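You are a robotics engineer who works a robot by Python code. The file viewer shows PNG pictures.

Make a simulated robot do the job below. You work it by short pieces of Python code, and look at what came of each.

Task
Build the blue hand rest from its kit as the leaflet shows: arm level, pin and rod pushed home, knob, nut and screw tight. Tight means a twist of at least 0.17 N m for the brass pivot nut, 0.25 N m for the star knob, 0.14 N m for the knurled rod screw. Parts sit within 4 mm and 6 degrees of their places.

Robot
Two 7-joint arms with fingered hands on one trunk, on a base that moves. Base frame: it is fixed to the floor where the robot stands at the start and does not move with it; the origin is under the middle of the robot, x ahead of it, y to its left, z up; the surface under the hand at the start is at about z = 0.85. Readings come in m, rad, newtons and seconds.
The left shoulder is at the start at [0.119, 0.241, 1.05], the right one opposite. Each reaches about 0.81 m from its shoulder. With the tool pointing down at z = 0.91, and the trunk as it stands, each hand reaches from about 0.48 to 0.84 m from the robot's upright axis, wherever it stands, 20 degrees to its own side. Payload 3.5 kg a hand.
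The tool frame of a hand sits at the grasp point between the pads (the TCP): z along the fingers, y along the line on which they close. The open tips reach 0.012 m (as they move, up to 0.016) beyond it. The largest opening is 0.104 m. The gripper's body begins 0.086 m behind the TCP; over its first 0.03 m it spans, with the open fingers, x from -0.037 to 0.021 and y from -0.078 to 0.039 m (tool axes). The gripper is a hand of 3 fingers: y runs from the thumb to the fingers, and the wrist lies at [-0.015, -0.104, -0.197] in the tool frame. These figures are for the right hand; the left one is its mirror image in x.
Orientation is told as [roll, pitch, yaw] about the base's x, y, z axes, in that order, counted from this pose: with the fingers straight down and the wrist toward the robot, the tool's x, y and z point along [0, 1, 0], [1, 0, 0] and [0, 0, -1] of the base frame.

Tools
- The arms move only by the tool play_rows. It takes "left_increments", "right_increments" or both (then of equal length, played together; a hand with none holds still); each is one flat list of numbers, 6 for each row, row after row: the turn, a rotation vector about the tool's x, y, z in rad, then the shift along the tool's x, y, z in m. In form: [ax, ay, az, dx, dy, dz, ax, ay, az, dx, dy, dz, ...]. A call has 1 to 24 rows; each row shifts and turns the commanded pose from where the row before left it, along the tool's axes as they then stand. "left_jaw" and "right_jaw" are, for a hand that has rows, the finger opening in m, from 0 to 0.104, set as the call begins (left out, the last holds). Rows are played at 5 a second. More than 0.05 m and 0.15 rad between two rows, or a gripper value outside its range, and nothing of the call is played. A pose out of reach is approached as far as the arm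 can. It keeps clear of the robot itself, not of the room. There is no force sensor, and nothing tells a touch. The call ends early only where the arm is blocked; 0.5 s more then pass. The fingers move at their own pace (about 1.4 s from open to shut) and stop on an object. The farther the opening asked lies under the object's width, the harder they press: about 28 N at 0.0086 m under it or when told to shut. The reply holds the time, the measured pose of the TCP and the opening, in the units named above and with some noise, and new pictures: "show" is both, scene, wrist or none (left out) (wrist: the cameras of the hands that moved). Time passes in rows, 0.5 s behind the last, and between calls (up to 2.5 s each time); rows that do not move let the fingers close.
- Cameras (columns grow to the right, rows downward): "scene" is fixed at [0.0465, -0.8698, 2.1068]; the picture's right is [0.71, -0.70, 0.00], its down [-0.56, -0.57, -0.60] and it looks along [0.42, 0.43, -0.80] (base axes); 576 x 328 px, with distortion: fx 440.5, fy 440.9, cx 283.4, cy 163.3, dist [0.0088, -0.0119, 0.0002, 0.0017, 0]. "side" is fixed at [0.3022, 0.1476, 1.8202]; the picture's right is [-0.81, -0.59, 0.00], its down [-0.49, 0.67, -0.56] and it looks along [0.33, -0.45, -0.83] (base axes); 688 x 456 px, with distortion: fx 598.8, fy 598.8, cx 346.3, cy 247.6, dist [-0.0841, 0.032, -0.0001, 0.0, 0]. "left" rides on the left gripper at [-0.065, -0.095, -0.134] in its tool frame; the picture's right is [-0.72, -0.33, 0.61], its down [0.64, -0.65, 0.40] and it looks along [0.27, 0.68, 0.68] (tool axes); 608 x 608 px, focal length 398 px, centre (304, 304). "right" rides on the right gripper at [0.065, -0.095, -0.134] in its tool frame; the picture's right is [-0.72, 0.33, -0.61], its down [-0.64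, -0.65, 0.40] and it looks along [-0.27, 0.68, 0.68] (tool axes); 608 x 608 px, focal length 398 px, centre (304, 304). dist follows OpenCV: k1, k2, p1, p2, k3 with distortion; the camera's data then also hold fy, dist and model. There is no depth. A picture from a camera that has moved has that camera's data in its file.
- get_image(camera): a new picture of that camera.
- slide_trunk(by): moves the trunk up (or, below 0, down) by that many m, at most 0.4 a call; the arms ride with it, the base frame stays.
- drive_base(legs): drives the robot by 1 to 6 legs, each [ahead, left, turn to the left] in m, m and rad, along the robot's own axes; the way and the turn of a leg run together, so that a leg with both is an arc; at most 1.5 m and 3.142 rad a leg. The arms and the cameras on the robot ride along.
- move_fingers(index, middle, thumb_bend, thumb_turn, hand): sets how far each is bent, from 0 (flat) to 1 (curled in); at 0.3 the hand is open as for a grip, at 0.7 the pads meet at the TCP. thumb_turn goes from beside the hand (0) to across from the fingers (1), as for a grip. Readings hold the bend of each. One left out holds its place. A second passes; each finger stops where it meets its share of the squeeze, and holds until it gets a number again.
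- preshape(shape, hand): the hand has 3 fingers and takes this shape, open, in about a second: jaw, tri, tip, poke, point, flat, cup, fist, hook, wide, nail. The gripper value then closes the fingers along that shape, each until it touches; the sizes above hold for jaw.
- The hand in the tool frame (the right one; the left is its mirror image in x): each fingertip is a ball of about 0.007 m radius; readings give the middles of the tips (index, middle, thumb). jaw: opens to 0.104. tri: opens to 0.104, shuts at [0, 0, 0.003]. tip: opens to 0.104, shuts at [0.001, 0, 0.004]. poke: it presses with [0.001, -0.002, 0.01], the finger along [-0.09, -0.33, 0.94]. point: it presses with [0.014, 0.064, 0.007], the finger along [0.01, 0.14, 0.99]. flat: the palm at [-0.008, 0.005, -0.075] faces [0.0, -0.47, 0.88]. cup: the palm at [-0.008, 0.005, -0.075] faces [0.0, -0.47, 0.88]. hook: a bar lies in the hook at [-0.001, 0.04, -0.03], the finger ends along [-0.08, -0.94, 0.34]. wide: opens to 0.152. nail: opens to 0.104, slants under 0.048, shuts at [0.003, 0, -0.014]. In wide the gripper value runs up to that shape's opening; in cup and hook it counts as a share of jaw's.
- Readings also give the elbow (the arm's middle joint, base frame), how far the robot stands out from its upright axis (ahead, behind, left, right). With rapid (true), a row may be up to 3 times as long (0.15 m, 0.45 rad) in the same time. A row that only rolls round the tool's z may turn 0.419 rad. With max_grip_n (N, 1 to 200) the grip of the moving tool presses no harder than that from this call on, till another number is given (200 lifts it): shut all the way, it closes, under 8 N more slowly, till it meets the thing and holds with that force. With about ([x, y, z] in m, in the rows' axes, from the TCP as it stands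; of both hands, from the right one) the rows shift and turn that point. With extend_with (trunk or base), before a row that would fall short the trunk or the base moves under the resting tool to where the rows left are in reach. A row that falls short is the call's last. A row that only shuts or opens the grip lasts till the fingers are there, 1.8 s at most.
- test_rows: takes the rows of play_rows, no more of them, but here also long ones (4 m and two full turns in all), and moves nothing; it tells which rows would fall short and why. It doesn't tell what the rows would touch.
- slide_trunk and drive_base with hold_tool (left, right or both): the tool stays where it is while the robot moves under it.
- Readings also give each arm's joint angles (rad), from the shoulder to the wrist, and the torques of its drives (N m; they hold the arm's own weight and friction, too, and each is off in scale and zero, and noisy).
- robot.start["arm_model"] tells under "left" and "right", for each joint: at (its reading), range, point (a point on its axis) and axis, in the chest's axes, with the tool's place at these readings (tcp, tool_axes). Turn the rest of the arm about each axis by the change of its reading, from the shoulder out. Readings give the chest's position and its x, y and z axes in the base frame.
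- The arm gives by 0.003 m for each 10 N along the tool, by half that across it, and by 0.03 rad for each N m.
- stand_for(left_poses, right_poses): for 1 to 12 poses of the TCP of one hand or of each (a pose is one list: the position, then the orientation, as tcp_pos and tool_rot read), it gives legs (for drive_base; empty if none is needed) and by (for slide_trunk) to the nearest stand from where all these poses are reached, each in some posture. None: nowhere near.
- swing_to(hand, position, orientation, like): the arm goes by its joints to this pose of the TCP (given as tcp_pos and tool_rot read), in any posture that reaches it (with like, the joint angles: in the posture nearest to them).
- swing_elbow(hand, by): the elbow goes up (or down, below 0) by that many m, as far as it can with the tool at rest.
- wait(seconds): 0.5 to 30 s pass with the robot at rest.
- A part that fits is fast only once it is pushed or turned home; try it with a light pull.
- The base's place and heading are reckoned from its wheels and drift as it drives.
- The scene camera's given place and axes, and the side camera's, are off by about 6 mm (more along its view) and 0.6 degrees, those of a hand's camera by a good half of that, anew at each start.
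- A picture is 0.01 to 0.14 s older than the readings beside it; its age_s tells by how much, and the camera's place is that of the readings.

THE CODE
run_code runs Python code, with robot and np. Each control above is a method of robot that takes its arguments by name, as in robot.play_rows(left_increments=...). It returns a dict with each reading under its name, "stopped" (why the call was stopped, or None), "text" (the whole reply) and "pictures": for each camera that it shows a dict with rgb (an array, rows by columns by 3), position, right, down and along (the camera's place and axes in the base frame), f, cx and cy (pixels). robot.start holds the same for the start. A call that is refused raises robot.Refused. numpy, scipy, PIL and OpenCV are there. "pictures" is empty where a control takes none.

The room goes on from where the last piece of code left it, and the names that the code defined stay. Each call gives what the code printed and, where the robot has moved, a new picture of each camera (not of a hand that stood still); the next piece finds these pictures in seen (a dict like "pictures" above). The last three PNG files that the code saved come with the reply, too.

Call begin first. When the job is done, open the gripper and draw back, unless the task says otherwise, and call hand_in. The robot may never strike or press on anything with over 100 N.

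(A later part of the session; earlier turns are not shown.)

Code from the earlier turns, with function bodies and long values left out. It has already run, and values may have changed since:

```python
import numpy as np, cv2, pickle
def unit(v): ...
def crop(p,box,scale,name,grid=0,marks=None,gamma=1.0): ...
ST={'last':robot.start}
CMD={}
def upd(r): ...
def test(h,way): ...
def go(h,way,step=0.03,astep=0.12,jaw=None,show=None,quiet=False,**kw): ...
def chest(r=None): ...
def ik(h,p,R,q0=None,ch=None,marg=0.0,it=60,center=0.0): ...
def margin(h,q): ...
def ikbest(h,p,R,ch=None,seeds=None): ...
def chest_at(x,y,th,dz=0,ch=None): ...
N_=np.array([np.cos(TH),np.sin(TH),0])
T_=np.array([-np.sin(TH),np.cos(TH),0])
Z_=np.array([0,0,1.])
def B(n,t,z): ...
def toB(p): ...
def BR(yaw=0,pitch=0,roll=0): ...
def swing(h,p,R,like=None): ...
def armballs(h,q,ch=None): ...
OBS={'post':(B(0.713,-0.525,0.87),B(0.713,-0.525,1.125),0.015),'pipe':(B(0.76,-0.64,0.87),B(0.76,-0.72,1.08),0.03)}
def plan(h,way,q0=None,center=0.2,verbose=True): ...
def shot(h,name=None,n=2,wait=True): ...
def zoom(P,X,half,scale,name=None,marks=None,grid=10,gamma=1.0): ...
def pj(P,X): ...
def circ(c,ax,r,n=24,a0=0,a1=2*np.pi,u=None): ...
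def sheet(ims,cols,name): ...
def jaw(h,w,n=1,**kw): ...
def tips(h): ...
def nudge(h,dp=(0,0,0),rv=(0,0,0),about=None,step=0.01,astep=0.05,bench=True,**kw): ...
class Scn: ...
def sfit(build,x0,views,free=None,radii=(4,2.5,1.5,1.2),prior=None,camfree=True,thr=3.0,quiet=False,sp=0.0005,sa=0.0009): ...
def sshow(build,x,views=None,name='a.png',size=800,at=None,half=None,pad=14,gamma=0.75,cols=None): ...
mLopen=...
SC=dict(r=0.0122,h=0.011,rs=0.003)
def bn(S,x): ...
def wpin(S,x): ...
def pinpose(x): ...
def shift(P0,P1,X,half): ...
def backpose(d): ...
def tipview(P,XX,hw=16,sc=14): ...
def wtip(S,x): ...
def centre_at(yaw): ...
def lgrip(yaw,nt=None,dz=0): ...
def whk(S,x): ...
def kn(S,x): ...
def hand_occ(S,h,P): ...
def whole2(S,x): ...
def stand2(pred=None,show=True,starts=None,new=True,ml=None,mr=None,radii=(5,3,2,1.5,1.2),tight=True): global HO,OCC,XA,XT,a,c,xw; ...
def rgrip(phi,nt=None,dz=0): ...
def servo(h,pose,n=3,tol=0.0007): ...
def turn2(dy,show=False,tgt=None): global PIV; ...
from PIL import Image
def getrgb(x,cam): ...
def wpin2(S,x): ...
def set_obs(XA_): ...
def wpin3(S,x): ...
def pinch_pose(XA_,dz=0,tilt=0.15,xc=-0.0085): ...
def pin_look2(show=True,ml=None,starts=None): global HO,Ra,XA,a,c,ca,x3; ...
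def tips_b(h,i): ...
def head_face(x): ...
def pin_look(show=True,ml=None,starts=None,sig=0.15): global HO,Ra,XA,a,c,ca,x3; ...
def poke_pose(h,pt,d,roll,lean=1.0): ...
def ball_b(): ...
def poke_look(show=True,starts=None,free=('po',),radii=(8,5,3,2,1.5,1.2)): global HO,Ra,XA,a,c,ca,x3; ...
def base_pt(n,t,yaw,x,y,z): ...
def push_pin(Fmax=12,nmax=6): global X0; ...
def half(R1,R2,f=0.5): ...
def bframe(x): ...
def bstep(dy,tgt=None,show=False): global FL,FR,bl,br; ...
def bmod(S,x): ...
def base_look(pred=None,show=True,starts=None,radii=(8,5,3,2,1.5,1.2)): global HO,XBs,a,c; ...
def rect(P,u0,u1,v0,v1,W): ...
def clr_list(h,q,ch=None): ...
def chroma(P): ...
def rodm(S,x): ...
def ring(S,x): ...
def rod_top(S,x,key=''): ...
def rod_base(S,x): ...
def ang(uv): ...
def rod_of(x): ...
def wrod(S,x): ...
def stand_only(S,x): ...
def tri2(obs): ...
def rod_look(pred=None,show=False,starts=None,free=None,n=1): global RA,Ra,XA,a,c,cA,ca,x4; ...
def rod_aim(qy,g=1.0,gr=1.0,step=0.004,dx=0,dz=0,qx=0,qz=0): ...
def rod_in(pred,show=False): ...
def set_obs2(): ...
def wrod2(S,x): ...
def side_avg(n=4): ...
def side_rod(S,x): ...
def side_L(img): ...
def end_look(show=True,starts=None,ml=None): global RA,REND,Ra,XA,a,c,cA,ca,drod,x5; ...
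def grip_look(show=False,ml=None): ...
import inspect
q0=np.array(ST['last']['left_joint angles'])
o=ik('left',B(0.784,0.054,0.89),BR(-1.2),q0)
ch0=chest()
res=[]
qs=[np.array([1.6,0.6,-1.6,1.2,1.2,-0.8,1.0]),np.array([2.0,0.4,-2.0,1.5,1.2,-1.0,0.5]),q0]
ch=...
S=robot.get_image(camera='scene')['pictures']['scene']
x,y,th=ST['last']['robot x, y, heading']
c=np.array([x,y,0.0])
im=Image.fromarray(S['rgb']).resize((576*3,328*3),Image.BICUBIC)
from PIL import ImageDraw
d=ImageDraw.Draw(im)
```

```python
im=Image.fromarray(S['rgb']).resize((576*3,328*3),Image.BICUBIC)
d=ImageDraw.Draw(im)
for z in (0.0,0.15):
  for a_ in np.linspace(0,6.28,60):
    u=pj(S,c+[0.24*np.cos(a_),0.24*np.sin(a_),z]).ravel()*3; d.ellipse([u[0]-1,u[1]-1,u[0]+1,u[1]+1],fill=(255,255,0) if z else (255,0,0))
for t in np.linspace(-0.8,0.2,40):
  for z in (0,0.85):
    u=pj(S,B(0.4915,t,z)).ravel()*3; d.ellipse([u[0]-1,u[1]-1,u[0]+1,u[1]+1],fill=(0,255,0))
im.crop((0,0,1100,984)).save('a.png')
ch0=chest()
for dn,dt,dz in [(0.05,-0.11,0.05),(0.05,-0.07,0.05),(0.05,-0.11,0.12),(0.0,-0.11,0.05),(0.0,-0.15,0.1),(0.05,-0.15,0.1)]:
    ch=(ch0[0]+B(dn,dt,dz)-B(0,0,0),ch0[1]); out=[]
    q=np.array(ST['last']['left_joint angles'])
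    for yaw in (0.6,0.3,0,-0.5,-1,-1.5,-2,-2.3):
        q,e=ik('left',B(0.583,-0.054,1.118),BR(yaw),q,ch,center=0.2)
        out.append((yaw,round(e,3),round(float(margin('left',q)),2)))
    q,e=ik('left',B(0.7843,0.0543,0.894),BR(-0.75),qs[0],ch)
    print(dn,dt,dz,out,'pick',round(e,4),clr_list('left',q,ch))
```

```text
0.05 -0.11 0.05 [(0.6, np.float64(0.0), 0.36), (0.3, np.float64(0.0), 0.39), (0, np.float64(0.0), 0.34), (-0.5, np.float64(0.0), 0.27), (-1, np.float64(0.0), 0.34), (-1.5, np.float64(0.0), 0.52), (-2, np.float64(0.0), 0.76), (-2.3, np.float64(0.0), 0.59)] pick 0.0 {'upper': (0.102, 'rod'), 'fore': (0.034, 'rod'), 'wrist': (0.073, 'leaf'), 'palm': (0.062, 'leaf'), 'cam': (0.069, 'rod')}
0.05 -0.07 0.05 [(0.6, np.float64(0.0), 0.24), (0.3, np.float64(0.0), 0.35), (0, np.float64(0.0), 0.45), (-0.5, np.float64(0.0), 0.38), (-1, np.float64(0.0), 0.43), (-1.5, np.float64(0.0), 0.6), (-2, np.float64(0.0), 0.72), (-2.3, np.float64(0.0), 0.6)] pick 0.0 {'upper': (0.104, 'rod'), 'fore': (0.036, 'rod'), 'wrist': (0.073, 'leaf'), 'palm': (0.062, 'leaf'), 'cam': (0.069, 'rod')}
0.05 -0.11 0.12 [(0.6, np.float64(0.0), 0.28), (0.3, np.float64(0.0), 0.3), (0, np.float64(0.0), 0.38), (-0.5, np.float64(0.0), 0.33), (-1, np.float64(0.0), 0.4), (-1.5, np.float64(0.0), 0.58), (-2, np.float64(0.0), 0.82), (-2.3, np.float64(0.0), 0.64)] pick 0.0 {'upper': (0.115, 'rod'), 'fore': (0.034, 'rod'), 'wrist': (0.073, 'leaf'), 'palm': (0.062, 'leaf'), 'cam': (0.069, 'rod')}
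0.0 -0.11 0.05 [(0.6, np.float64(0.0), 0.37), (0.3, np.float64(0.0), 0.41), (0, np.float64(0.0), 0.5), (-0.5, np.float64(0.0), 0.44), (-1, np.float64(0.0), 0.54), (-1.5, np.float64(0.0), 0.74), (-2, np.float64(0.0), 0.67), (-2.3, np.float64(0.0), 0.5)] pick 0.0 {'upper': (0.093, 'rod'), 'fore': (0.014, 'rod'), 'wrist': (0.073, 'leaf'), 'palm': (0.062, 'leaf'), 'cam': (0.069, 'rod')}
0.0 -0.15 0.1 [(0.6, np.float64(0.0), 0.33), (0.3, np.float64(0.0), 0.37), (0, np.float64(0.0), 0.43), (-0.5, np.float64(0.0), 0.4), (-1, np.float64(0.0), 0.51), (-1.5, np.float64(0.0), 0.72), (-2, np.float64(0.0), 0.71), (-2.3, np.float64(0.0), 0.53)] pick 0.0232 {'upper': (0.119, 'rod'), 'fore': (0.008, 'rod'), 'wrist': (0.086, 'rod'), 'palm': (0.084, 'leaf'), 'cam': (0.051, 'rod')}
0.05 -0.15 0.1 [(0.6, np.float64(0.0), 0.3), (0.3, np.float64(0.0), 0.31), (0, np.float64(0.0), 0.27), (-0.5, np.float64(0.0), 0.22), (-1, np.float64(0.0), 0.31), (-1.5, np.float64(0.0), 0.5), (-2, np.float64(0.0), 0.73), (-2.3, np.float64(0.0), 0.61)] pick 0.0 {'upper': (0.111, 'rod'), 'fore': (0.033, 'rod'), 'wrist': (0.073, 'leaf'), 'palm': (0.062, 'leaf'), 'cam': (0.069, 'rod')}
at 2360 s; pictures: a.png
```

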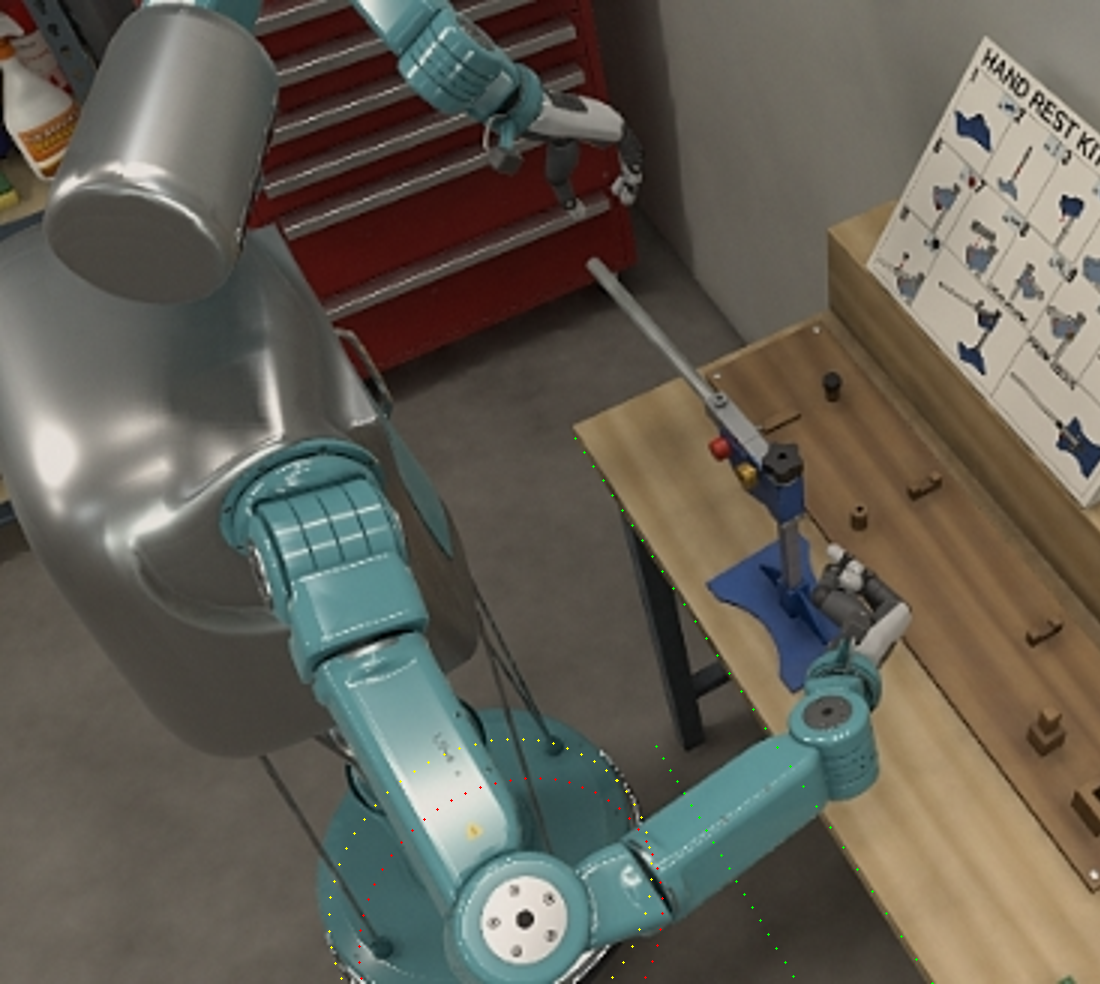

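```python
r=upd(robot.slide_trunk(by=0.05)); print(r['stopped'])
r=upd(robot.drive_base(legs=[[0.08,-0.09,0.0]])); print(r['stopped'],r['robot x, y, heading'],r['chest position'])
x,y,th=r['robot x, y, heading']; print(toB(np.array([x,y,0.])))
CMD['left']=shot('left',n=1)['tool']; CMD['right']=shot('right',n=1)['tool']
print(toB(CMD['left'][0]),toB(CMD['right'][0]))
way=[(B(0.72,0.06,1.16),BR(-0.5)),(B(0.76,0.055,1.06),BR(-0.8)),(B(0.7843,0.0543,0.97),BR(-0.8)),(B(0.7843,0.0543,0.894),BR(-0.8))]
print(plan('left',way))
print(test('left',way))
```

```text
None
None [0.2221, -0.0808, -0.227] [0.2384, -0.085, 1.3444]
[ 0.2342 -0.032   0.    ]
[0.6563 0.0696 1.2496] [ 0.6649 -0.3583  1.1269]
 plan [0.72 0.06 1.16] clear 0.155 palm-rod margin 0.37 err 0.0000 [ 1.58  0.72 -1.48  1.97  1.1  -1.19  0.84]
 plan [0.76  0.055 1.06 ] clear 0.098 cam-rod margin 0.63 err 0.0000 [ 1.24  0.63 -1.32  1.65  1.13 -0.98  0.23]
 plan [0.784 0.054 0.97 ] clear 0.050 palm-shelf margin 0.91 err 0.0000 [ 1.04  0.51 -1.24  1.38  1.06 -0.85  0.03]
 plan [0.784 0.054 0.894] clear 0.000 fore-rod margin 0.80 err 0.0000 [ 0.89  0.4  -1.17  1.16  1.03 -0.74 -0.14]
[((np.float64(0.15479731081571654), 'palm-rod'), np.float64(0.36565828151530244), np.float64(1.2936010862765804e-07)), ((np.float64(0.09758666709332271), 'cam-rod'), np.float64(0.6262513187639764), np.float64(3.2877445462370275e-08)), ((np.float64(0.050299903348065576), 'palm-shelf'), np.float64(0.908177299046586), np.float64(1.4657212468249129e-08)), ((np.float64(0.0004909927108867427), 'fore-rod'), np.float64(0.8024365166054335), np.float64(3.6112417778443505e-08))]
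every row is in reach
left fingertips at the last pose, as now bent (base frame): [[0.785, -0.138, 0.89], [0.799, -0.129, 0.89], [0.765, -0.09, 0.891]]
at 2364 s; pictures: scene, right, left, side
```

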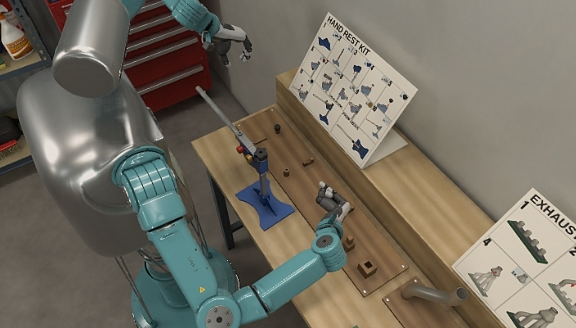

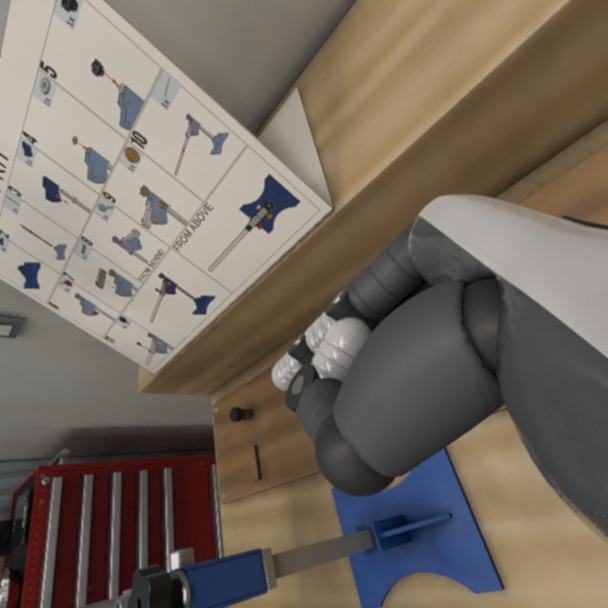

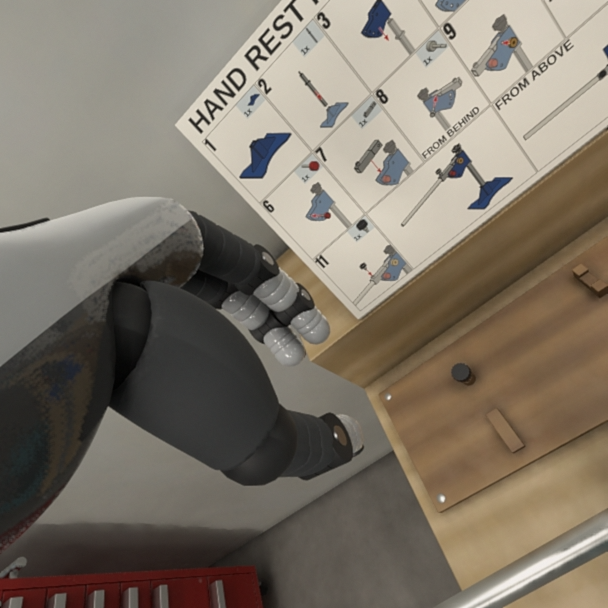

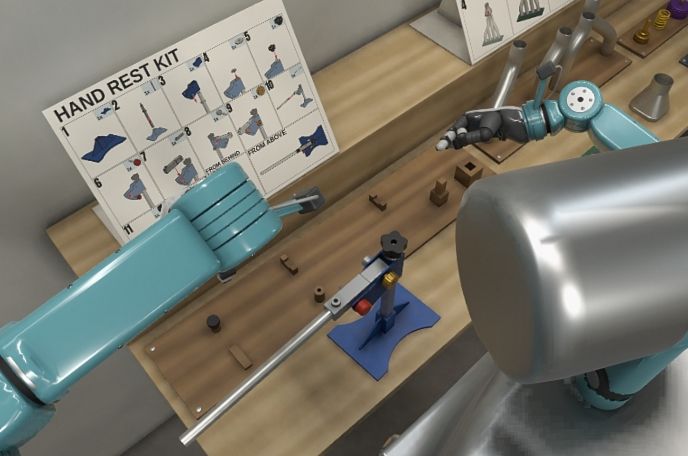

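```python
img=side_avg(6); print(side_L(img))
def lclear():
    q=np.array(ST['last']['left_joint angles']); print('elbow',toB(np.array(ST['last']['left_elbow'])).round(3),'margin %.2f'%margin('left',q),clr_list('left',q))
go('left',[(B(0.72,0.06,1.16),BR(-0.5)),(B(0.76,0.055,1.06),BR(-0.8))]); lclear()
```

```text
{'n': 0.5727, 't': -0.0347, 'yaw': 0.0543, 'dy': -0.0021, 'L': 0.2553} sc 0.89
{'n': np.float64(0.5726865284579226), 't': np.float64(-0.03469885895956289), 'yaw': np.float64(0.054346397308012426), 'dy': np.float64(-0.002106371212399899), 'L': np.float64(0.2552593995738702)}
left t 2366.5 p [ 0.7572 -0.1052  1.0591] rpy [ 0.     0.    -1.011] w 0.0338 err mm [ 2.7  1.7 -0.9] mrad [0. 0. 2.] q [1.429, 0.648, -1.592, 1.644, 1.23, -0.826, 0.304]
elbow [0.53  0.363 1.296] margin 0.87 {'upper': (0.193, 'rod'), 'fore': (0.143, 'rod'), 'wrist': (0.143, 'rod'), 'palm': (0.12, 'leaf2'), 'cam': (0.097, 'rod')}
at 2367 s; pictures: scene, left, side
```

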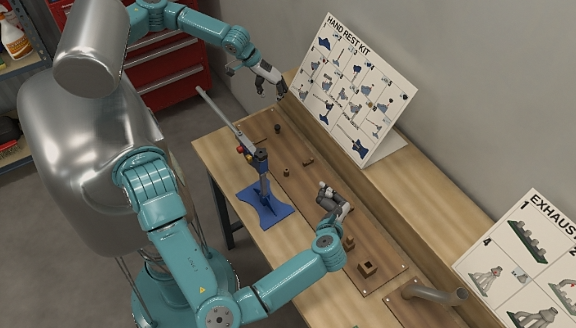

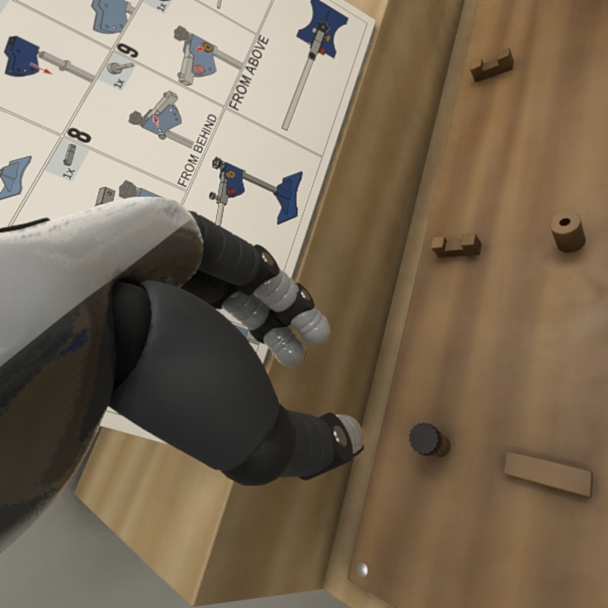

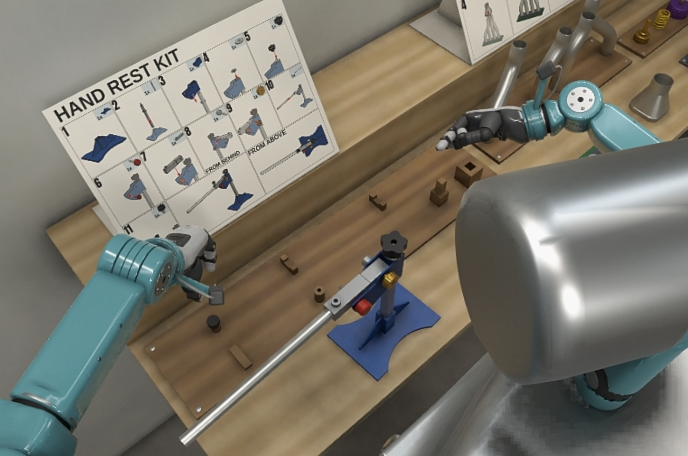

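```python
go('left',[(B(0.782,0.0543,0.99),BR(-0.8))]); lclear()
r=upd(robot.swing_elbow(hand='left',by=0.05)); print(r['stopped']); lclear()
q=np.array(ST['last']['left_joint angles'])
q2,e=ik('left',B(0.7843,0.0543,0.894),BR(-0.8),q); print(e,clr_list('left',q2),margin('left',q2))
a=shot('left','al',n=2)
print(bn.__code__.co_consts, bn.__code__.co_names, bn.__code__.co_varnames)
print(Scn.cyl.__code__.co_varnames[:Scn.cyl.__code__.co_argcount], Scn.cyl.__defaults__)
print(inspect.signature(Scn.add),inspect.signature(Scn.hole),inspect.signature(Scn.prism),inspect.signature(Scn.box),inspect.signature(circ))
zoom(a,B(0.7843,0.0543,0.885),50,8,'a.png',marks=[B(0.7843,0.0543,0.8924)],gamma=0.7)
```

```text
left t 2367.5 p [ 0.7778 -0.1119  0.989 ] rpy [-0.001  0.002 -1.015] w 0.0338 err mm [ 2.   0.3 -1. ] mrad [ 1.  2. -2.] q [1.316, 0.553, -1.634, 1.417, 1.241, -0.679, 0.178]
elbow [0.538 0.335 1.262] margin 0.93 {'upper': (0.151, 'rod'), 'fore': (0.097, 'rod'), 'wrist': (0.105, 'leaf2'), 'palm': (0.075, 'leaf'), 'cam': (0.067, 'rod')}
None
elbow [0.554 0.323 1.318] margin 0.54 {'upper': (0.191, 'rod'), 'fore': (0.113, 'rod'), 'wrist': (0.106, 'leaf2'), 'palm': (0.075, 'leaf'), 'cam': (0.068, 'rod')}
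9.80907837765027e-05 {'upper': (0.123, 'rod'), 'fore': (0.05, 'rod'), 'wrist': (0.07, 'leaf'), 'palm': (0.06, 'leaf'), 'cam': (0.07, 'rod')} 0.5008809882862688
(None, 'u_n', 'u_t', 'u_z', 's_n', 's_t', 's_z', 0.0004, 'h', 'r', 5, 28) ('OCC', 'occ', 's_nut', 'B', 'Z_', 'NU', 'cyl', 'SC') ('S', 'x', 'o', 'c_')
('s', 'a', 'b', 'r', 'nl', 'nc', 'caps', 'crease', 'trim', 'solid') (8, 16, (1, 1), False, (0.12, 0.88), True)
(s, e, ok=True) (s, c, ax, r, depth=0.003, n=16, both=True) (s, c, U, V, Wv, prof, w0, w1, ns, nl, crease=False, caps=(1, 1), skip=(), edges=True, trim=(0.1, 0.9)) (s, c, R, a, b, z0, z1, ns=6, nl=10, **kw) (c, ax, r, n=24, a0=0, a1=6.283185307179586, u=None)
at 2369 s; pictures: scene, left, side, a.png
```

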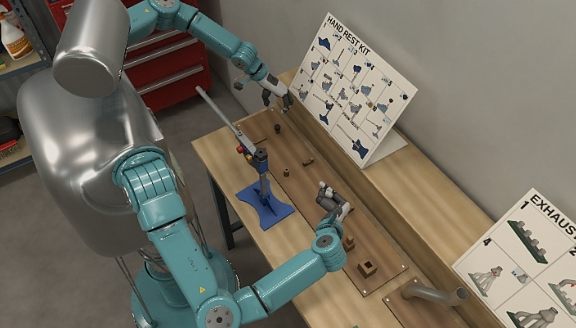

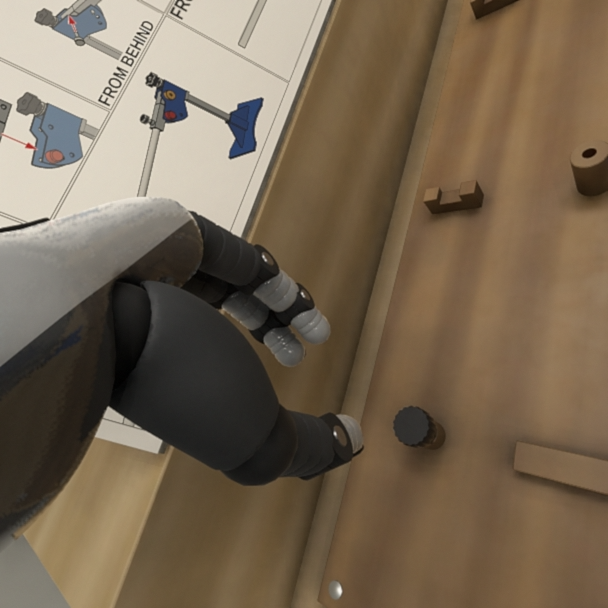

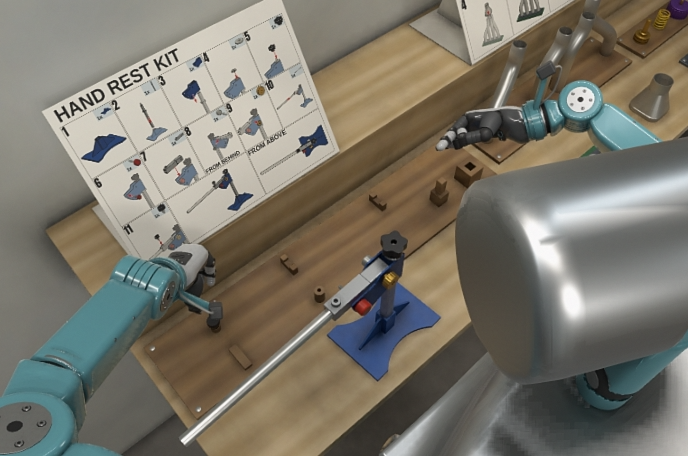

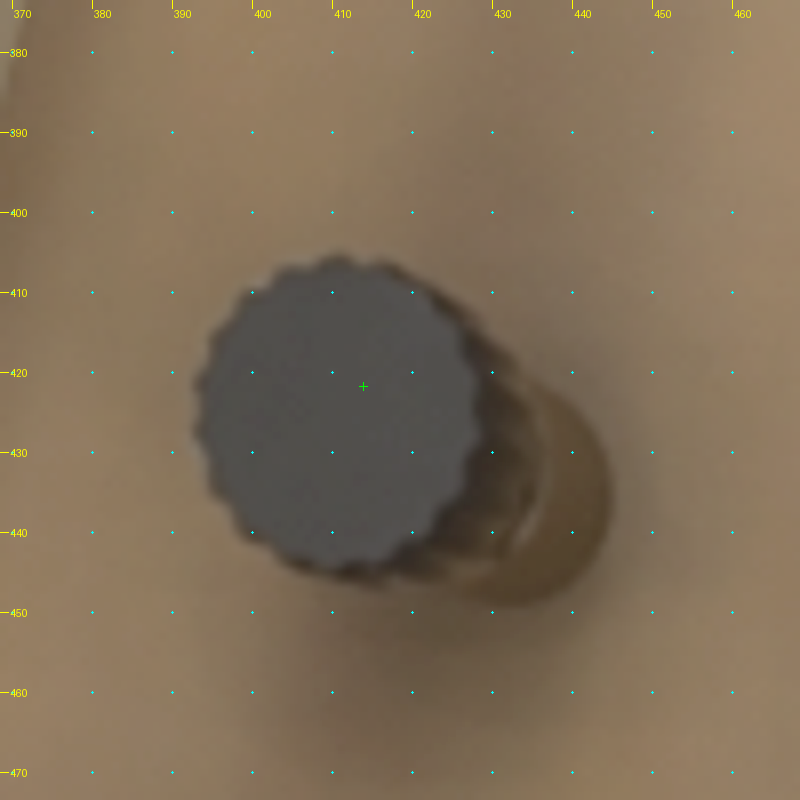

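```python
a1=a
jaw('left',0.040,2)
go('left',[(B(0.7835,0.056,0.935),BR(-0.8))],step=0.015); lclear()
a2=shot('left','al',n=2)
def scr_of(x):
    c=B(x['s_n'],x['s_t'],x['s_z']); d=unit(-Z_+N_*x.get('s_a',0)+T_*x.get('s_b',0)); return c,d
def s_scr(S,x,shank=False):
    c,d=scr_of(x); r=x.get('s_r',SC['r']); h=x.get('s_h',SC['h'])
    S.cyl(c,c+d*h,r,nl=5,nc=28,crease=True)
    if shank: S.cyl(c+d*h,c+d*(h+x['s_L']),x.get('s_rs',0.003),nl=8,nc=12,caps=(0,1))
def bscr(S,x):
    s_scr(S,x)
for P in (a1,a2): P['mask']=mLopen
xs0=dict(s_n=0.783,s_t=0.056,s_z=0.8924,s_r=0.0112,s_h=0.012)
xs=sfit(bscr,xs0,[a1,a2],free=['s_n','s_t','s_z','s_r'],radii=(8,5,3,2,1.5),camfree=True)
print(xs)
sshow(bscr,xs,None,'a.png',size=700,at=scr_of(xs)[0],half=0.03)
```

```text
left t 2371.0 p [ 0.7798 -0.1098  0.9353] rpy [-0.001  0.    -1.012] w 0.0377 err mm [2.2 1.1 0.3] mrad [-1.  1.  1.] q [1.428, 0.447, -2.016, 1.283, 1.391, -0.382, 0.223]
elbow [0.554 0.312 1.278] margin 0.55 {'upper': (0.151, 'rod'), 'fore': (0.076, 'rod'), 'wrist': (0.087, 'leaf'), 'palm': (0.056, 'leaf'), 'cam': (0.06, 'rod')}
fit s_n=0.7865(1.7) s_t=0.0562(0.5) s_z=0.8916(3.0) s_r=0.0112(0.2) | used [48, 37] of [51, 51] rms 0.33
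{'s_n': np.float64(0.7865497800210636), 's_t': np.float64(0.05619586005631685), 's_z': np.float64(0.8915916100895958), 's_r': np.float64(0.011210471168928626), 's_h': 0.012}
at 2372 s; pictures: scene, left, side, a.png
```

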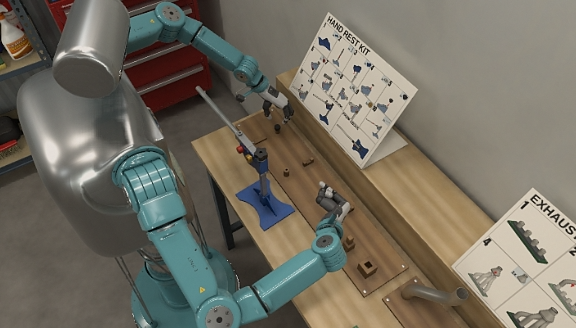

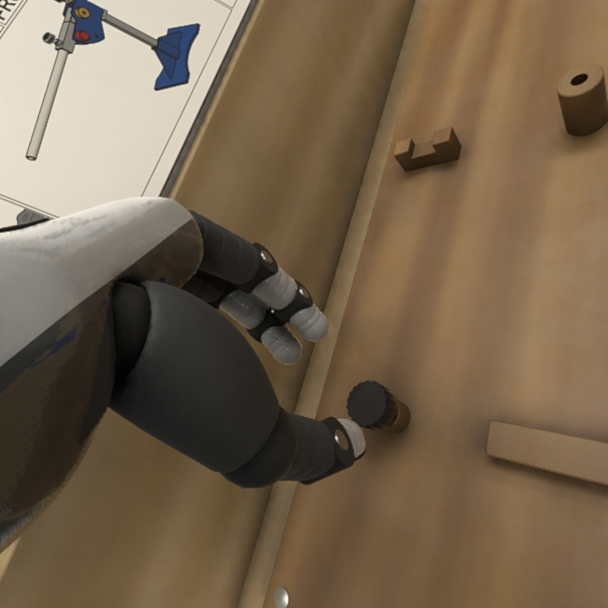

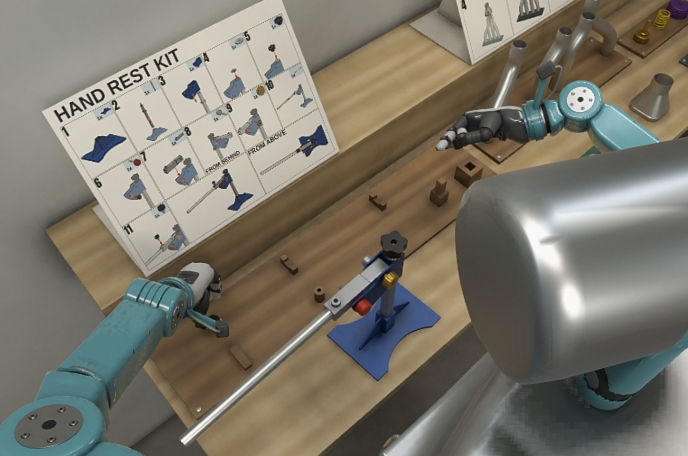

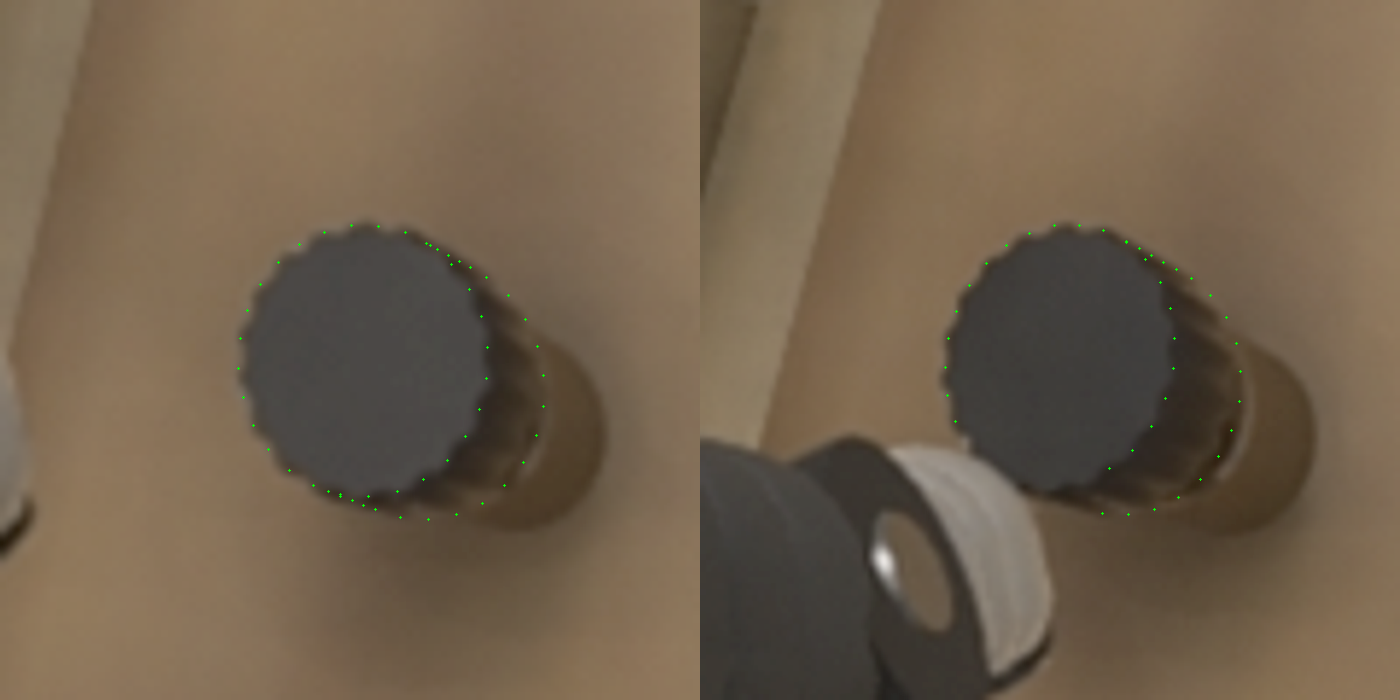

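```python
xs=sfit(bscr,dict(xs,s_z=0.8924),[a1,a2],free=['s_n','s_t','s_r'],radii=(3,2,1.5),camfree=True)
Rg=BR(-0.8); GS=np.array([0.0,0.0008,-0.0017])
cs=scr_of(xs)[0]
pg=cs-Rg@GS
go('left',[(pg+Z_*0.018,Rg)],step=0.01); print(servo('left',(pg+Z_*0.018,Rg))); lclear()
a3=shot('left','al',n=2); a3['mask']=mLopen
xs=sfit(bscr,xs,[a1,a2,a3],free=['s_n','s_t','s_r','s_z'],radii=(3,2,1.5),camfree=True,prior={'s_z':(0.8924,0.001)})
cs=scr_of(xs)[0]; print('in tool',(a3['tool'][1].T@(cs-a3['tool'][0])*1000).round(1)); tips('left')
sshow(bscr,xs,None,'a.png',size=600,at=cs,half=0.03)
```

```text
fit s_n=0.7861(0.4) s_t=0.0563(0.4) s_r=0.0112(0.0) | used [49, 37] of [51, 51] rms 0.33
left t 2372.6 p [ 0.7814 -0.1107  0.9084] rpy [ 0.     0.    -1.012] w 0.0377 err mm [ 1.6 -0.2 -0.3] mrad [0. 0. 1.] q [1.372, 0.405, -2.032, 1.19, 1.449, -0.332, 0.148]
[ 0.2  0.3 -0.3]
elbow [0.552 0.299 1.259] margin 0.53 {'upper': (0.133, 'rod'), 'fore': (0.058, 'rod'), 'wrist': (0.074, 'leaf'), 'palm': (0.058, 'leaf'), 'cam': (0.065, 'rod')}
fit s_n=0.7861(0.7) s_t=0.0559(0.3) s_r=0.0112(0.1) s_z=0.8924(0.9) | used [49, 38, 35] of [51, 51, 51] rms 0.33
in tool [ 0.   1.  16.6]
tri w 0.0377 [[-0.0085, 0.0265, 0.0034], [0.0092, 0.0267, 0.0041], [0.0018, -0.0277, 0.003]] [0.54, 0.55, 0.56, 1.0]
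at 2376 s; pictures: scene, left, side, a.png
```

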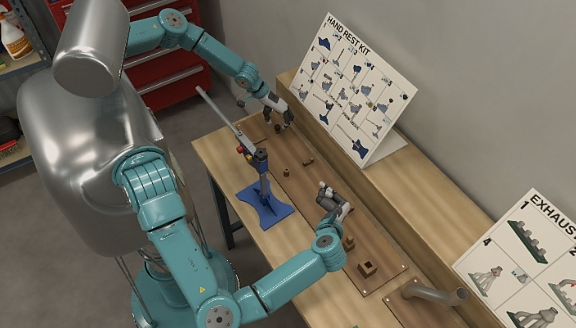

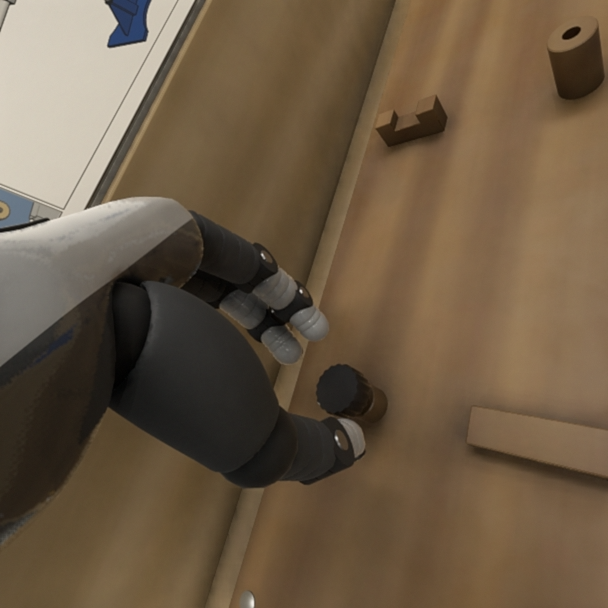

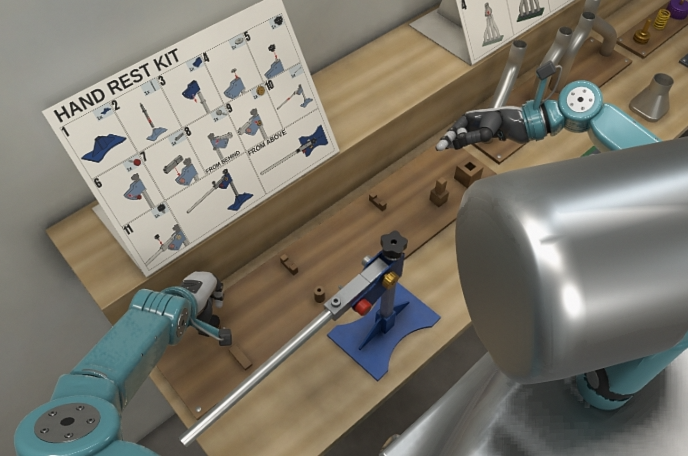

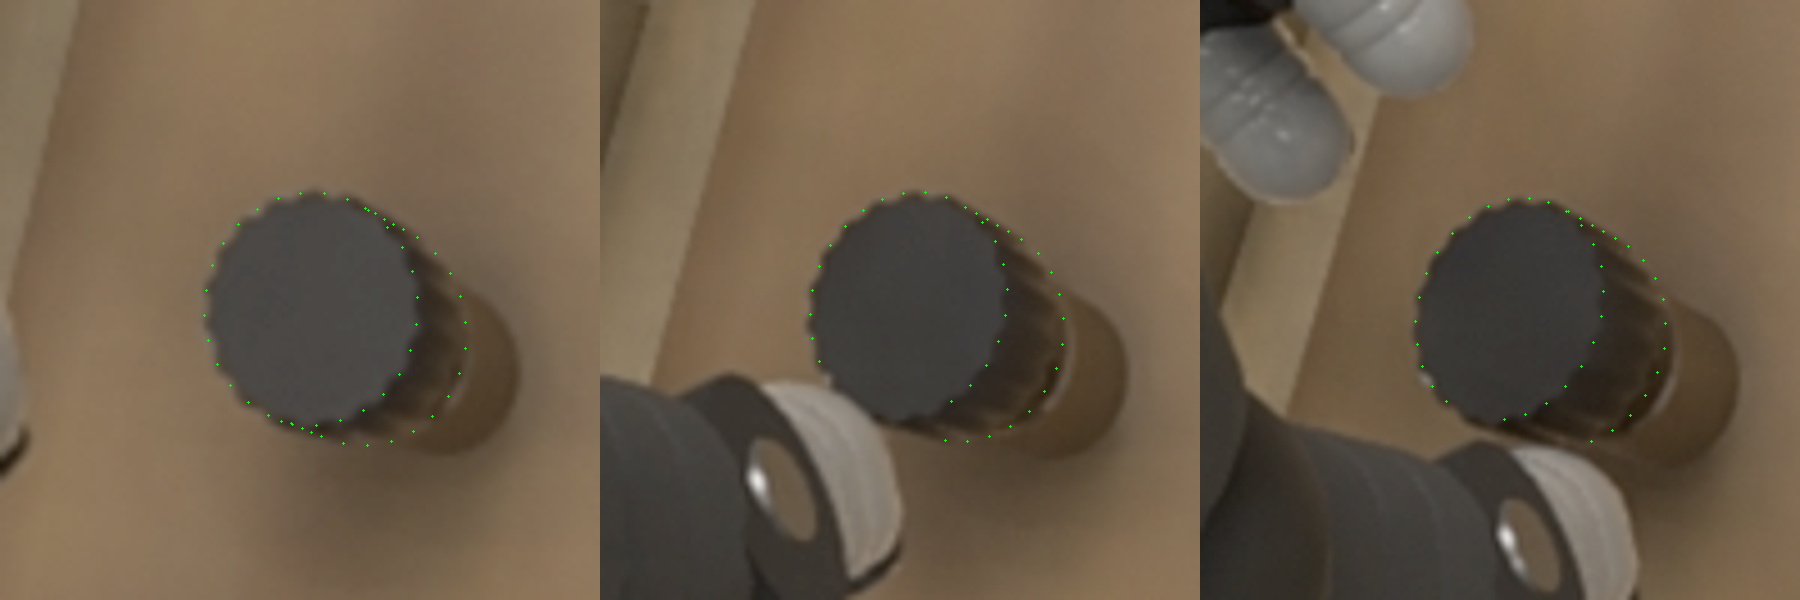

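```python
pg=cs-Rg@GS
nudge('left',(0,0,-0.018),step=0.006); print(servo('left',(pg,Rg))); lclear()
a4=shot('left','al',n=2); a4['mask']=mLopen
xs=sfit(bscr,xs,[a4],free=['s_n','s_t'],radii=(3,2,1.5),camfree=False)
cs=scr_of(xs)[0]; print('in tool',(a4['tool'][1].T@(cs-a4['tool'][0])*1000).round(1))
it=a4['tool'][1].T@(cs-a4['tool'][0])
if np.abs(it-GS).max()<0.0015:
    jaw('left',0.027,2); jaw('left',0.012,4,max_grip_n=12); tips('left')
a5=shot('left','al',n=2)
sheet([zoom(P,cs,60,6,gamma=0.7) for P in (a4,a5)],2,'a.png')
```

```text
left t 2376.6 p [ 0.7795 -0.1096  0.8902] rpy [ 0.001 -0.001 -1.013] w 0.0377 err mm [ 1.3  0.6 -0.3] mrad [-0. -1.  0.] q [1.326, 0.386, -2.023, 1.138, 1.463, -0.311, 0.11]
[-0.5 -0.6  0.2]
elbow [0.552 0.293 1.25 ] margin 0.55 {'upper': (0.117, 'rod'), 'fore': (0.047, 'rod'), 'wrist': (0.068, 'leaf'), 'palm': (0.059, 'leaf'), 'cam': (0.073, 'rod')}
fit s_n=0.7865(0.1) s_t=0.0563(0.1) | used [30] of [51] rms 0.31
in tool [-0.3  0.8 -1.9]
tri w 0.0153 [[-0.0085, 0.0141, 0.0048], [0.0081, 0.0139, 0.0043], [-0.0002, -0.016, 0.0033]] [0.65, 0.65, 0.64, 1.0]
at 2383 s; pictures: scene, left, side, a.png
```

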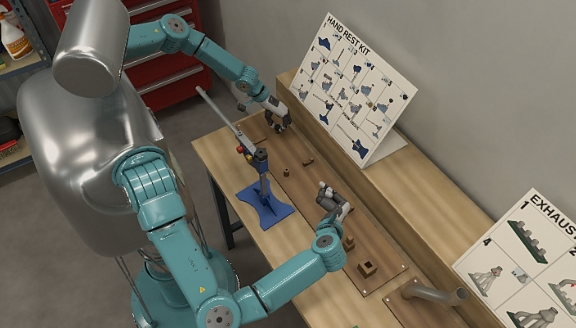

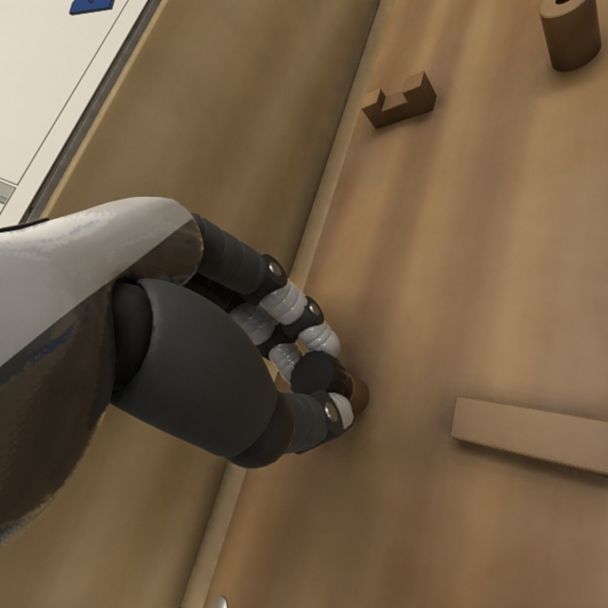

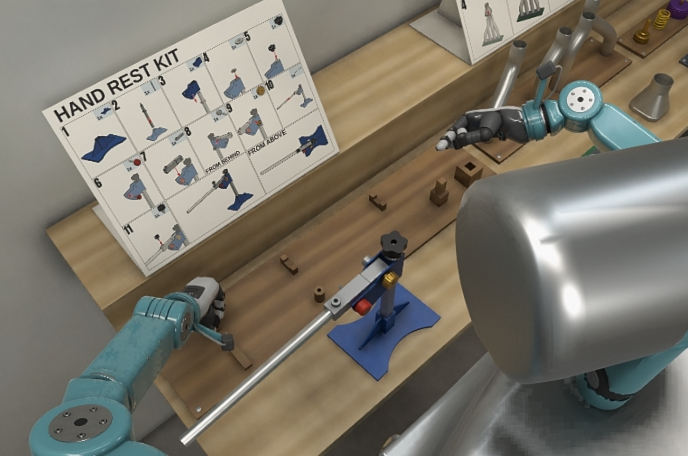

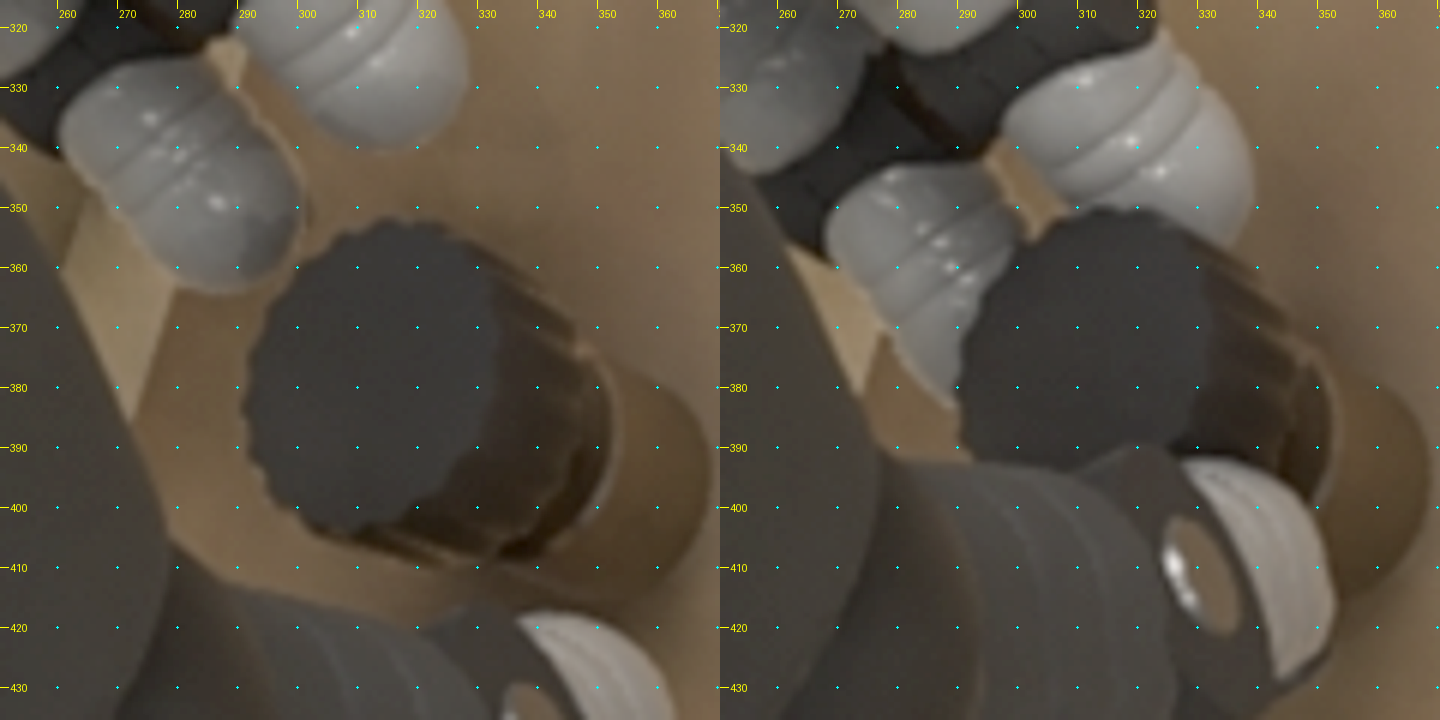

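```python
Ps=[a5]; p0=a5['tool'][0].copy()
for k in range(4):
    nudge('left',(0,0,0.006),step=0.003,quiet=True)
    P=shot('left',n=1); e=p0-P['tool'][0]; e[2]=0
    print(k,(toB(P['tool'][0]-p0)*1000).round(1),ST['last']['left_width'])
    if np.linalg.norm(e)>0.0008: nudge('left',e*0.7,bench=False,quiet=True)
    Ps.append(P)
nudge('left',(0,0,0.03),step=0.006,quiet=True); P=shot('left',n=2); Ps.append(P)
sheet([crop(P,(270,320,390,440),5,None,gamma=0.7) for P in Ps],3,'a.png'); tips('left')
```

```text
0 [-1.2 -0.6  5.7] 0.0153
1 [-0.5  1.  11.6] 0.0149
2 [-0.  -0.7 17.6] 0.0141
3 [-0.3 -0.3 23.2] 0.0147
tri w 0.0147 [[-0.0085, 0.0141, 0.0048], [0.0087, 0.0126, 0.004], [0.0004, -0.0155, 0.003]] [0.65, 0.65, 0.64, 1.0]
at 2391 s; pictures: scene, left, side, a.png
```

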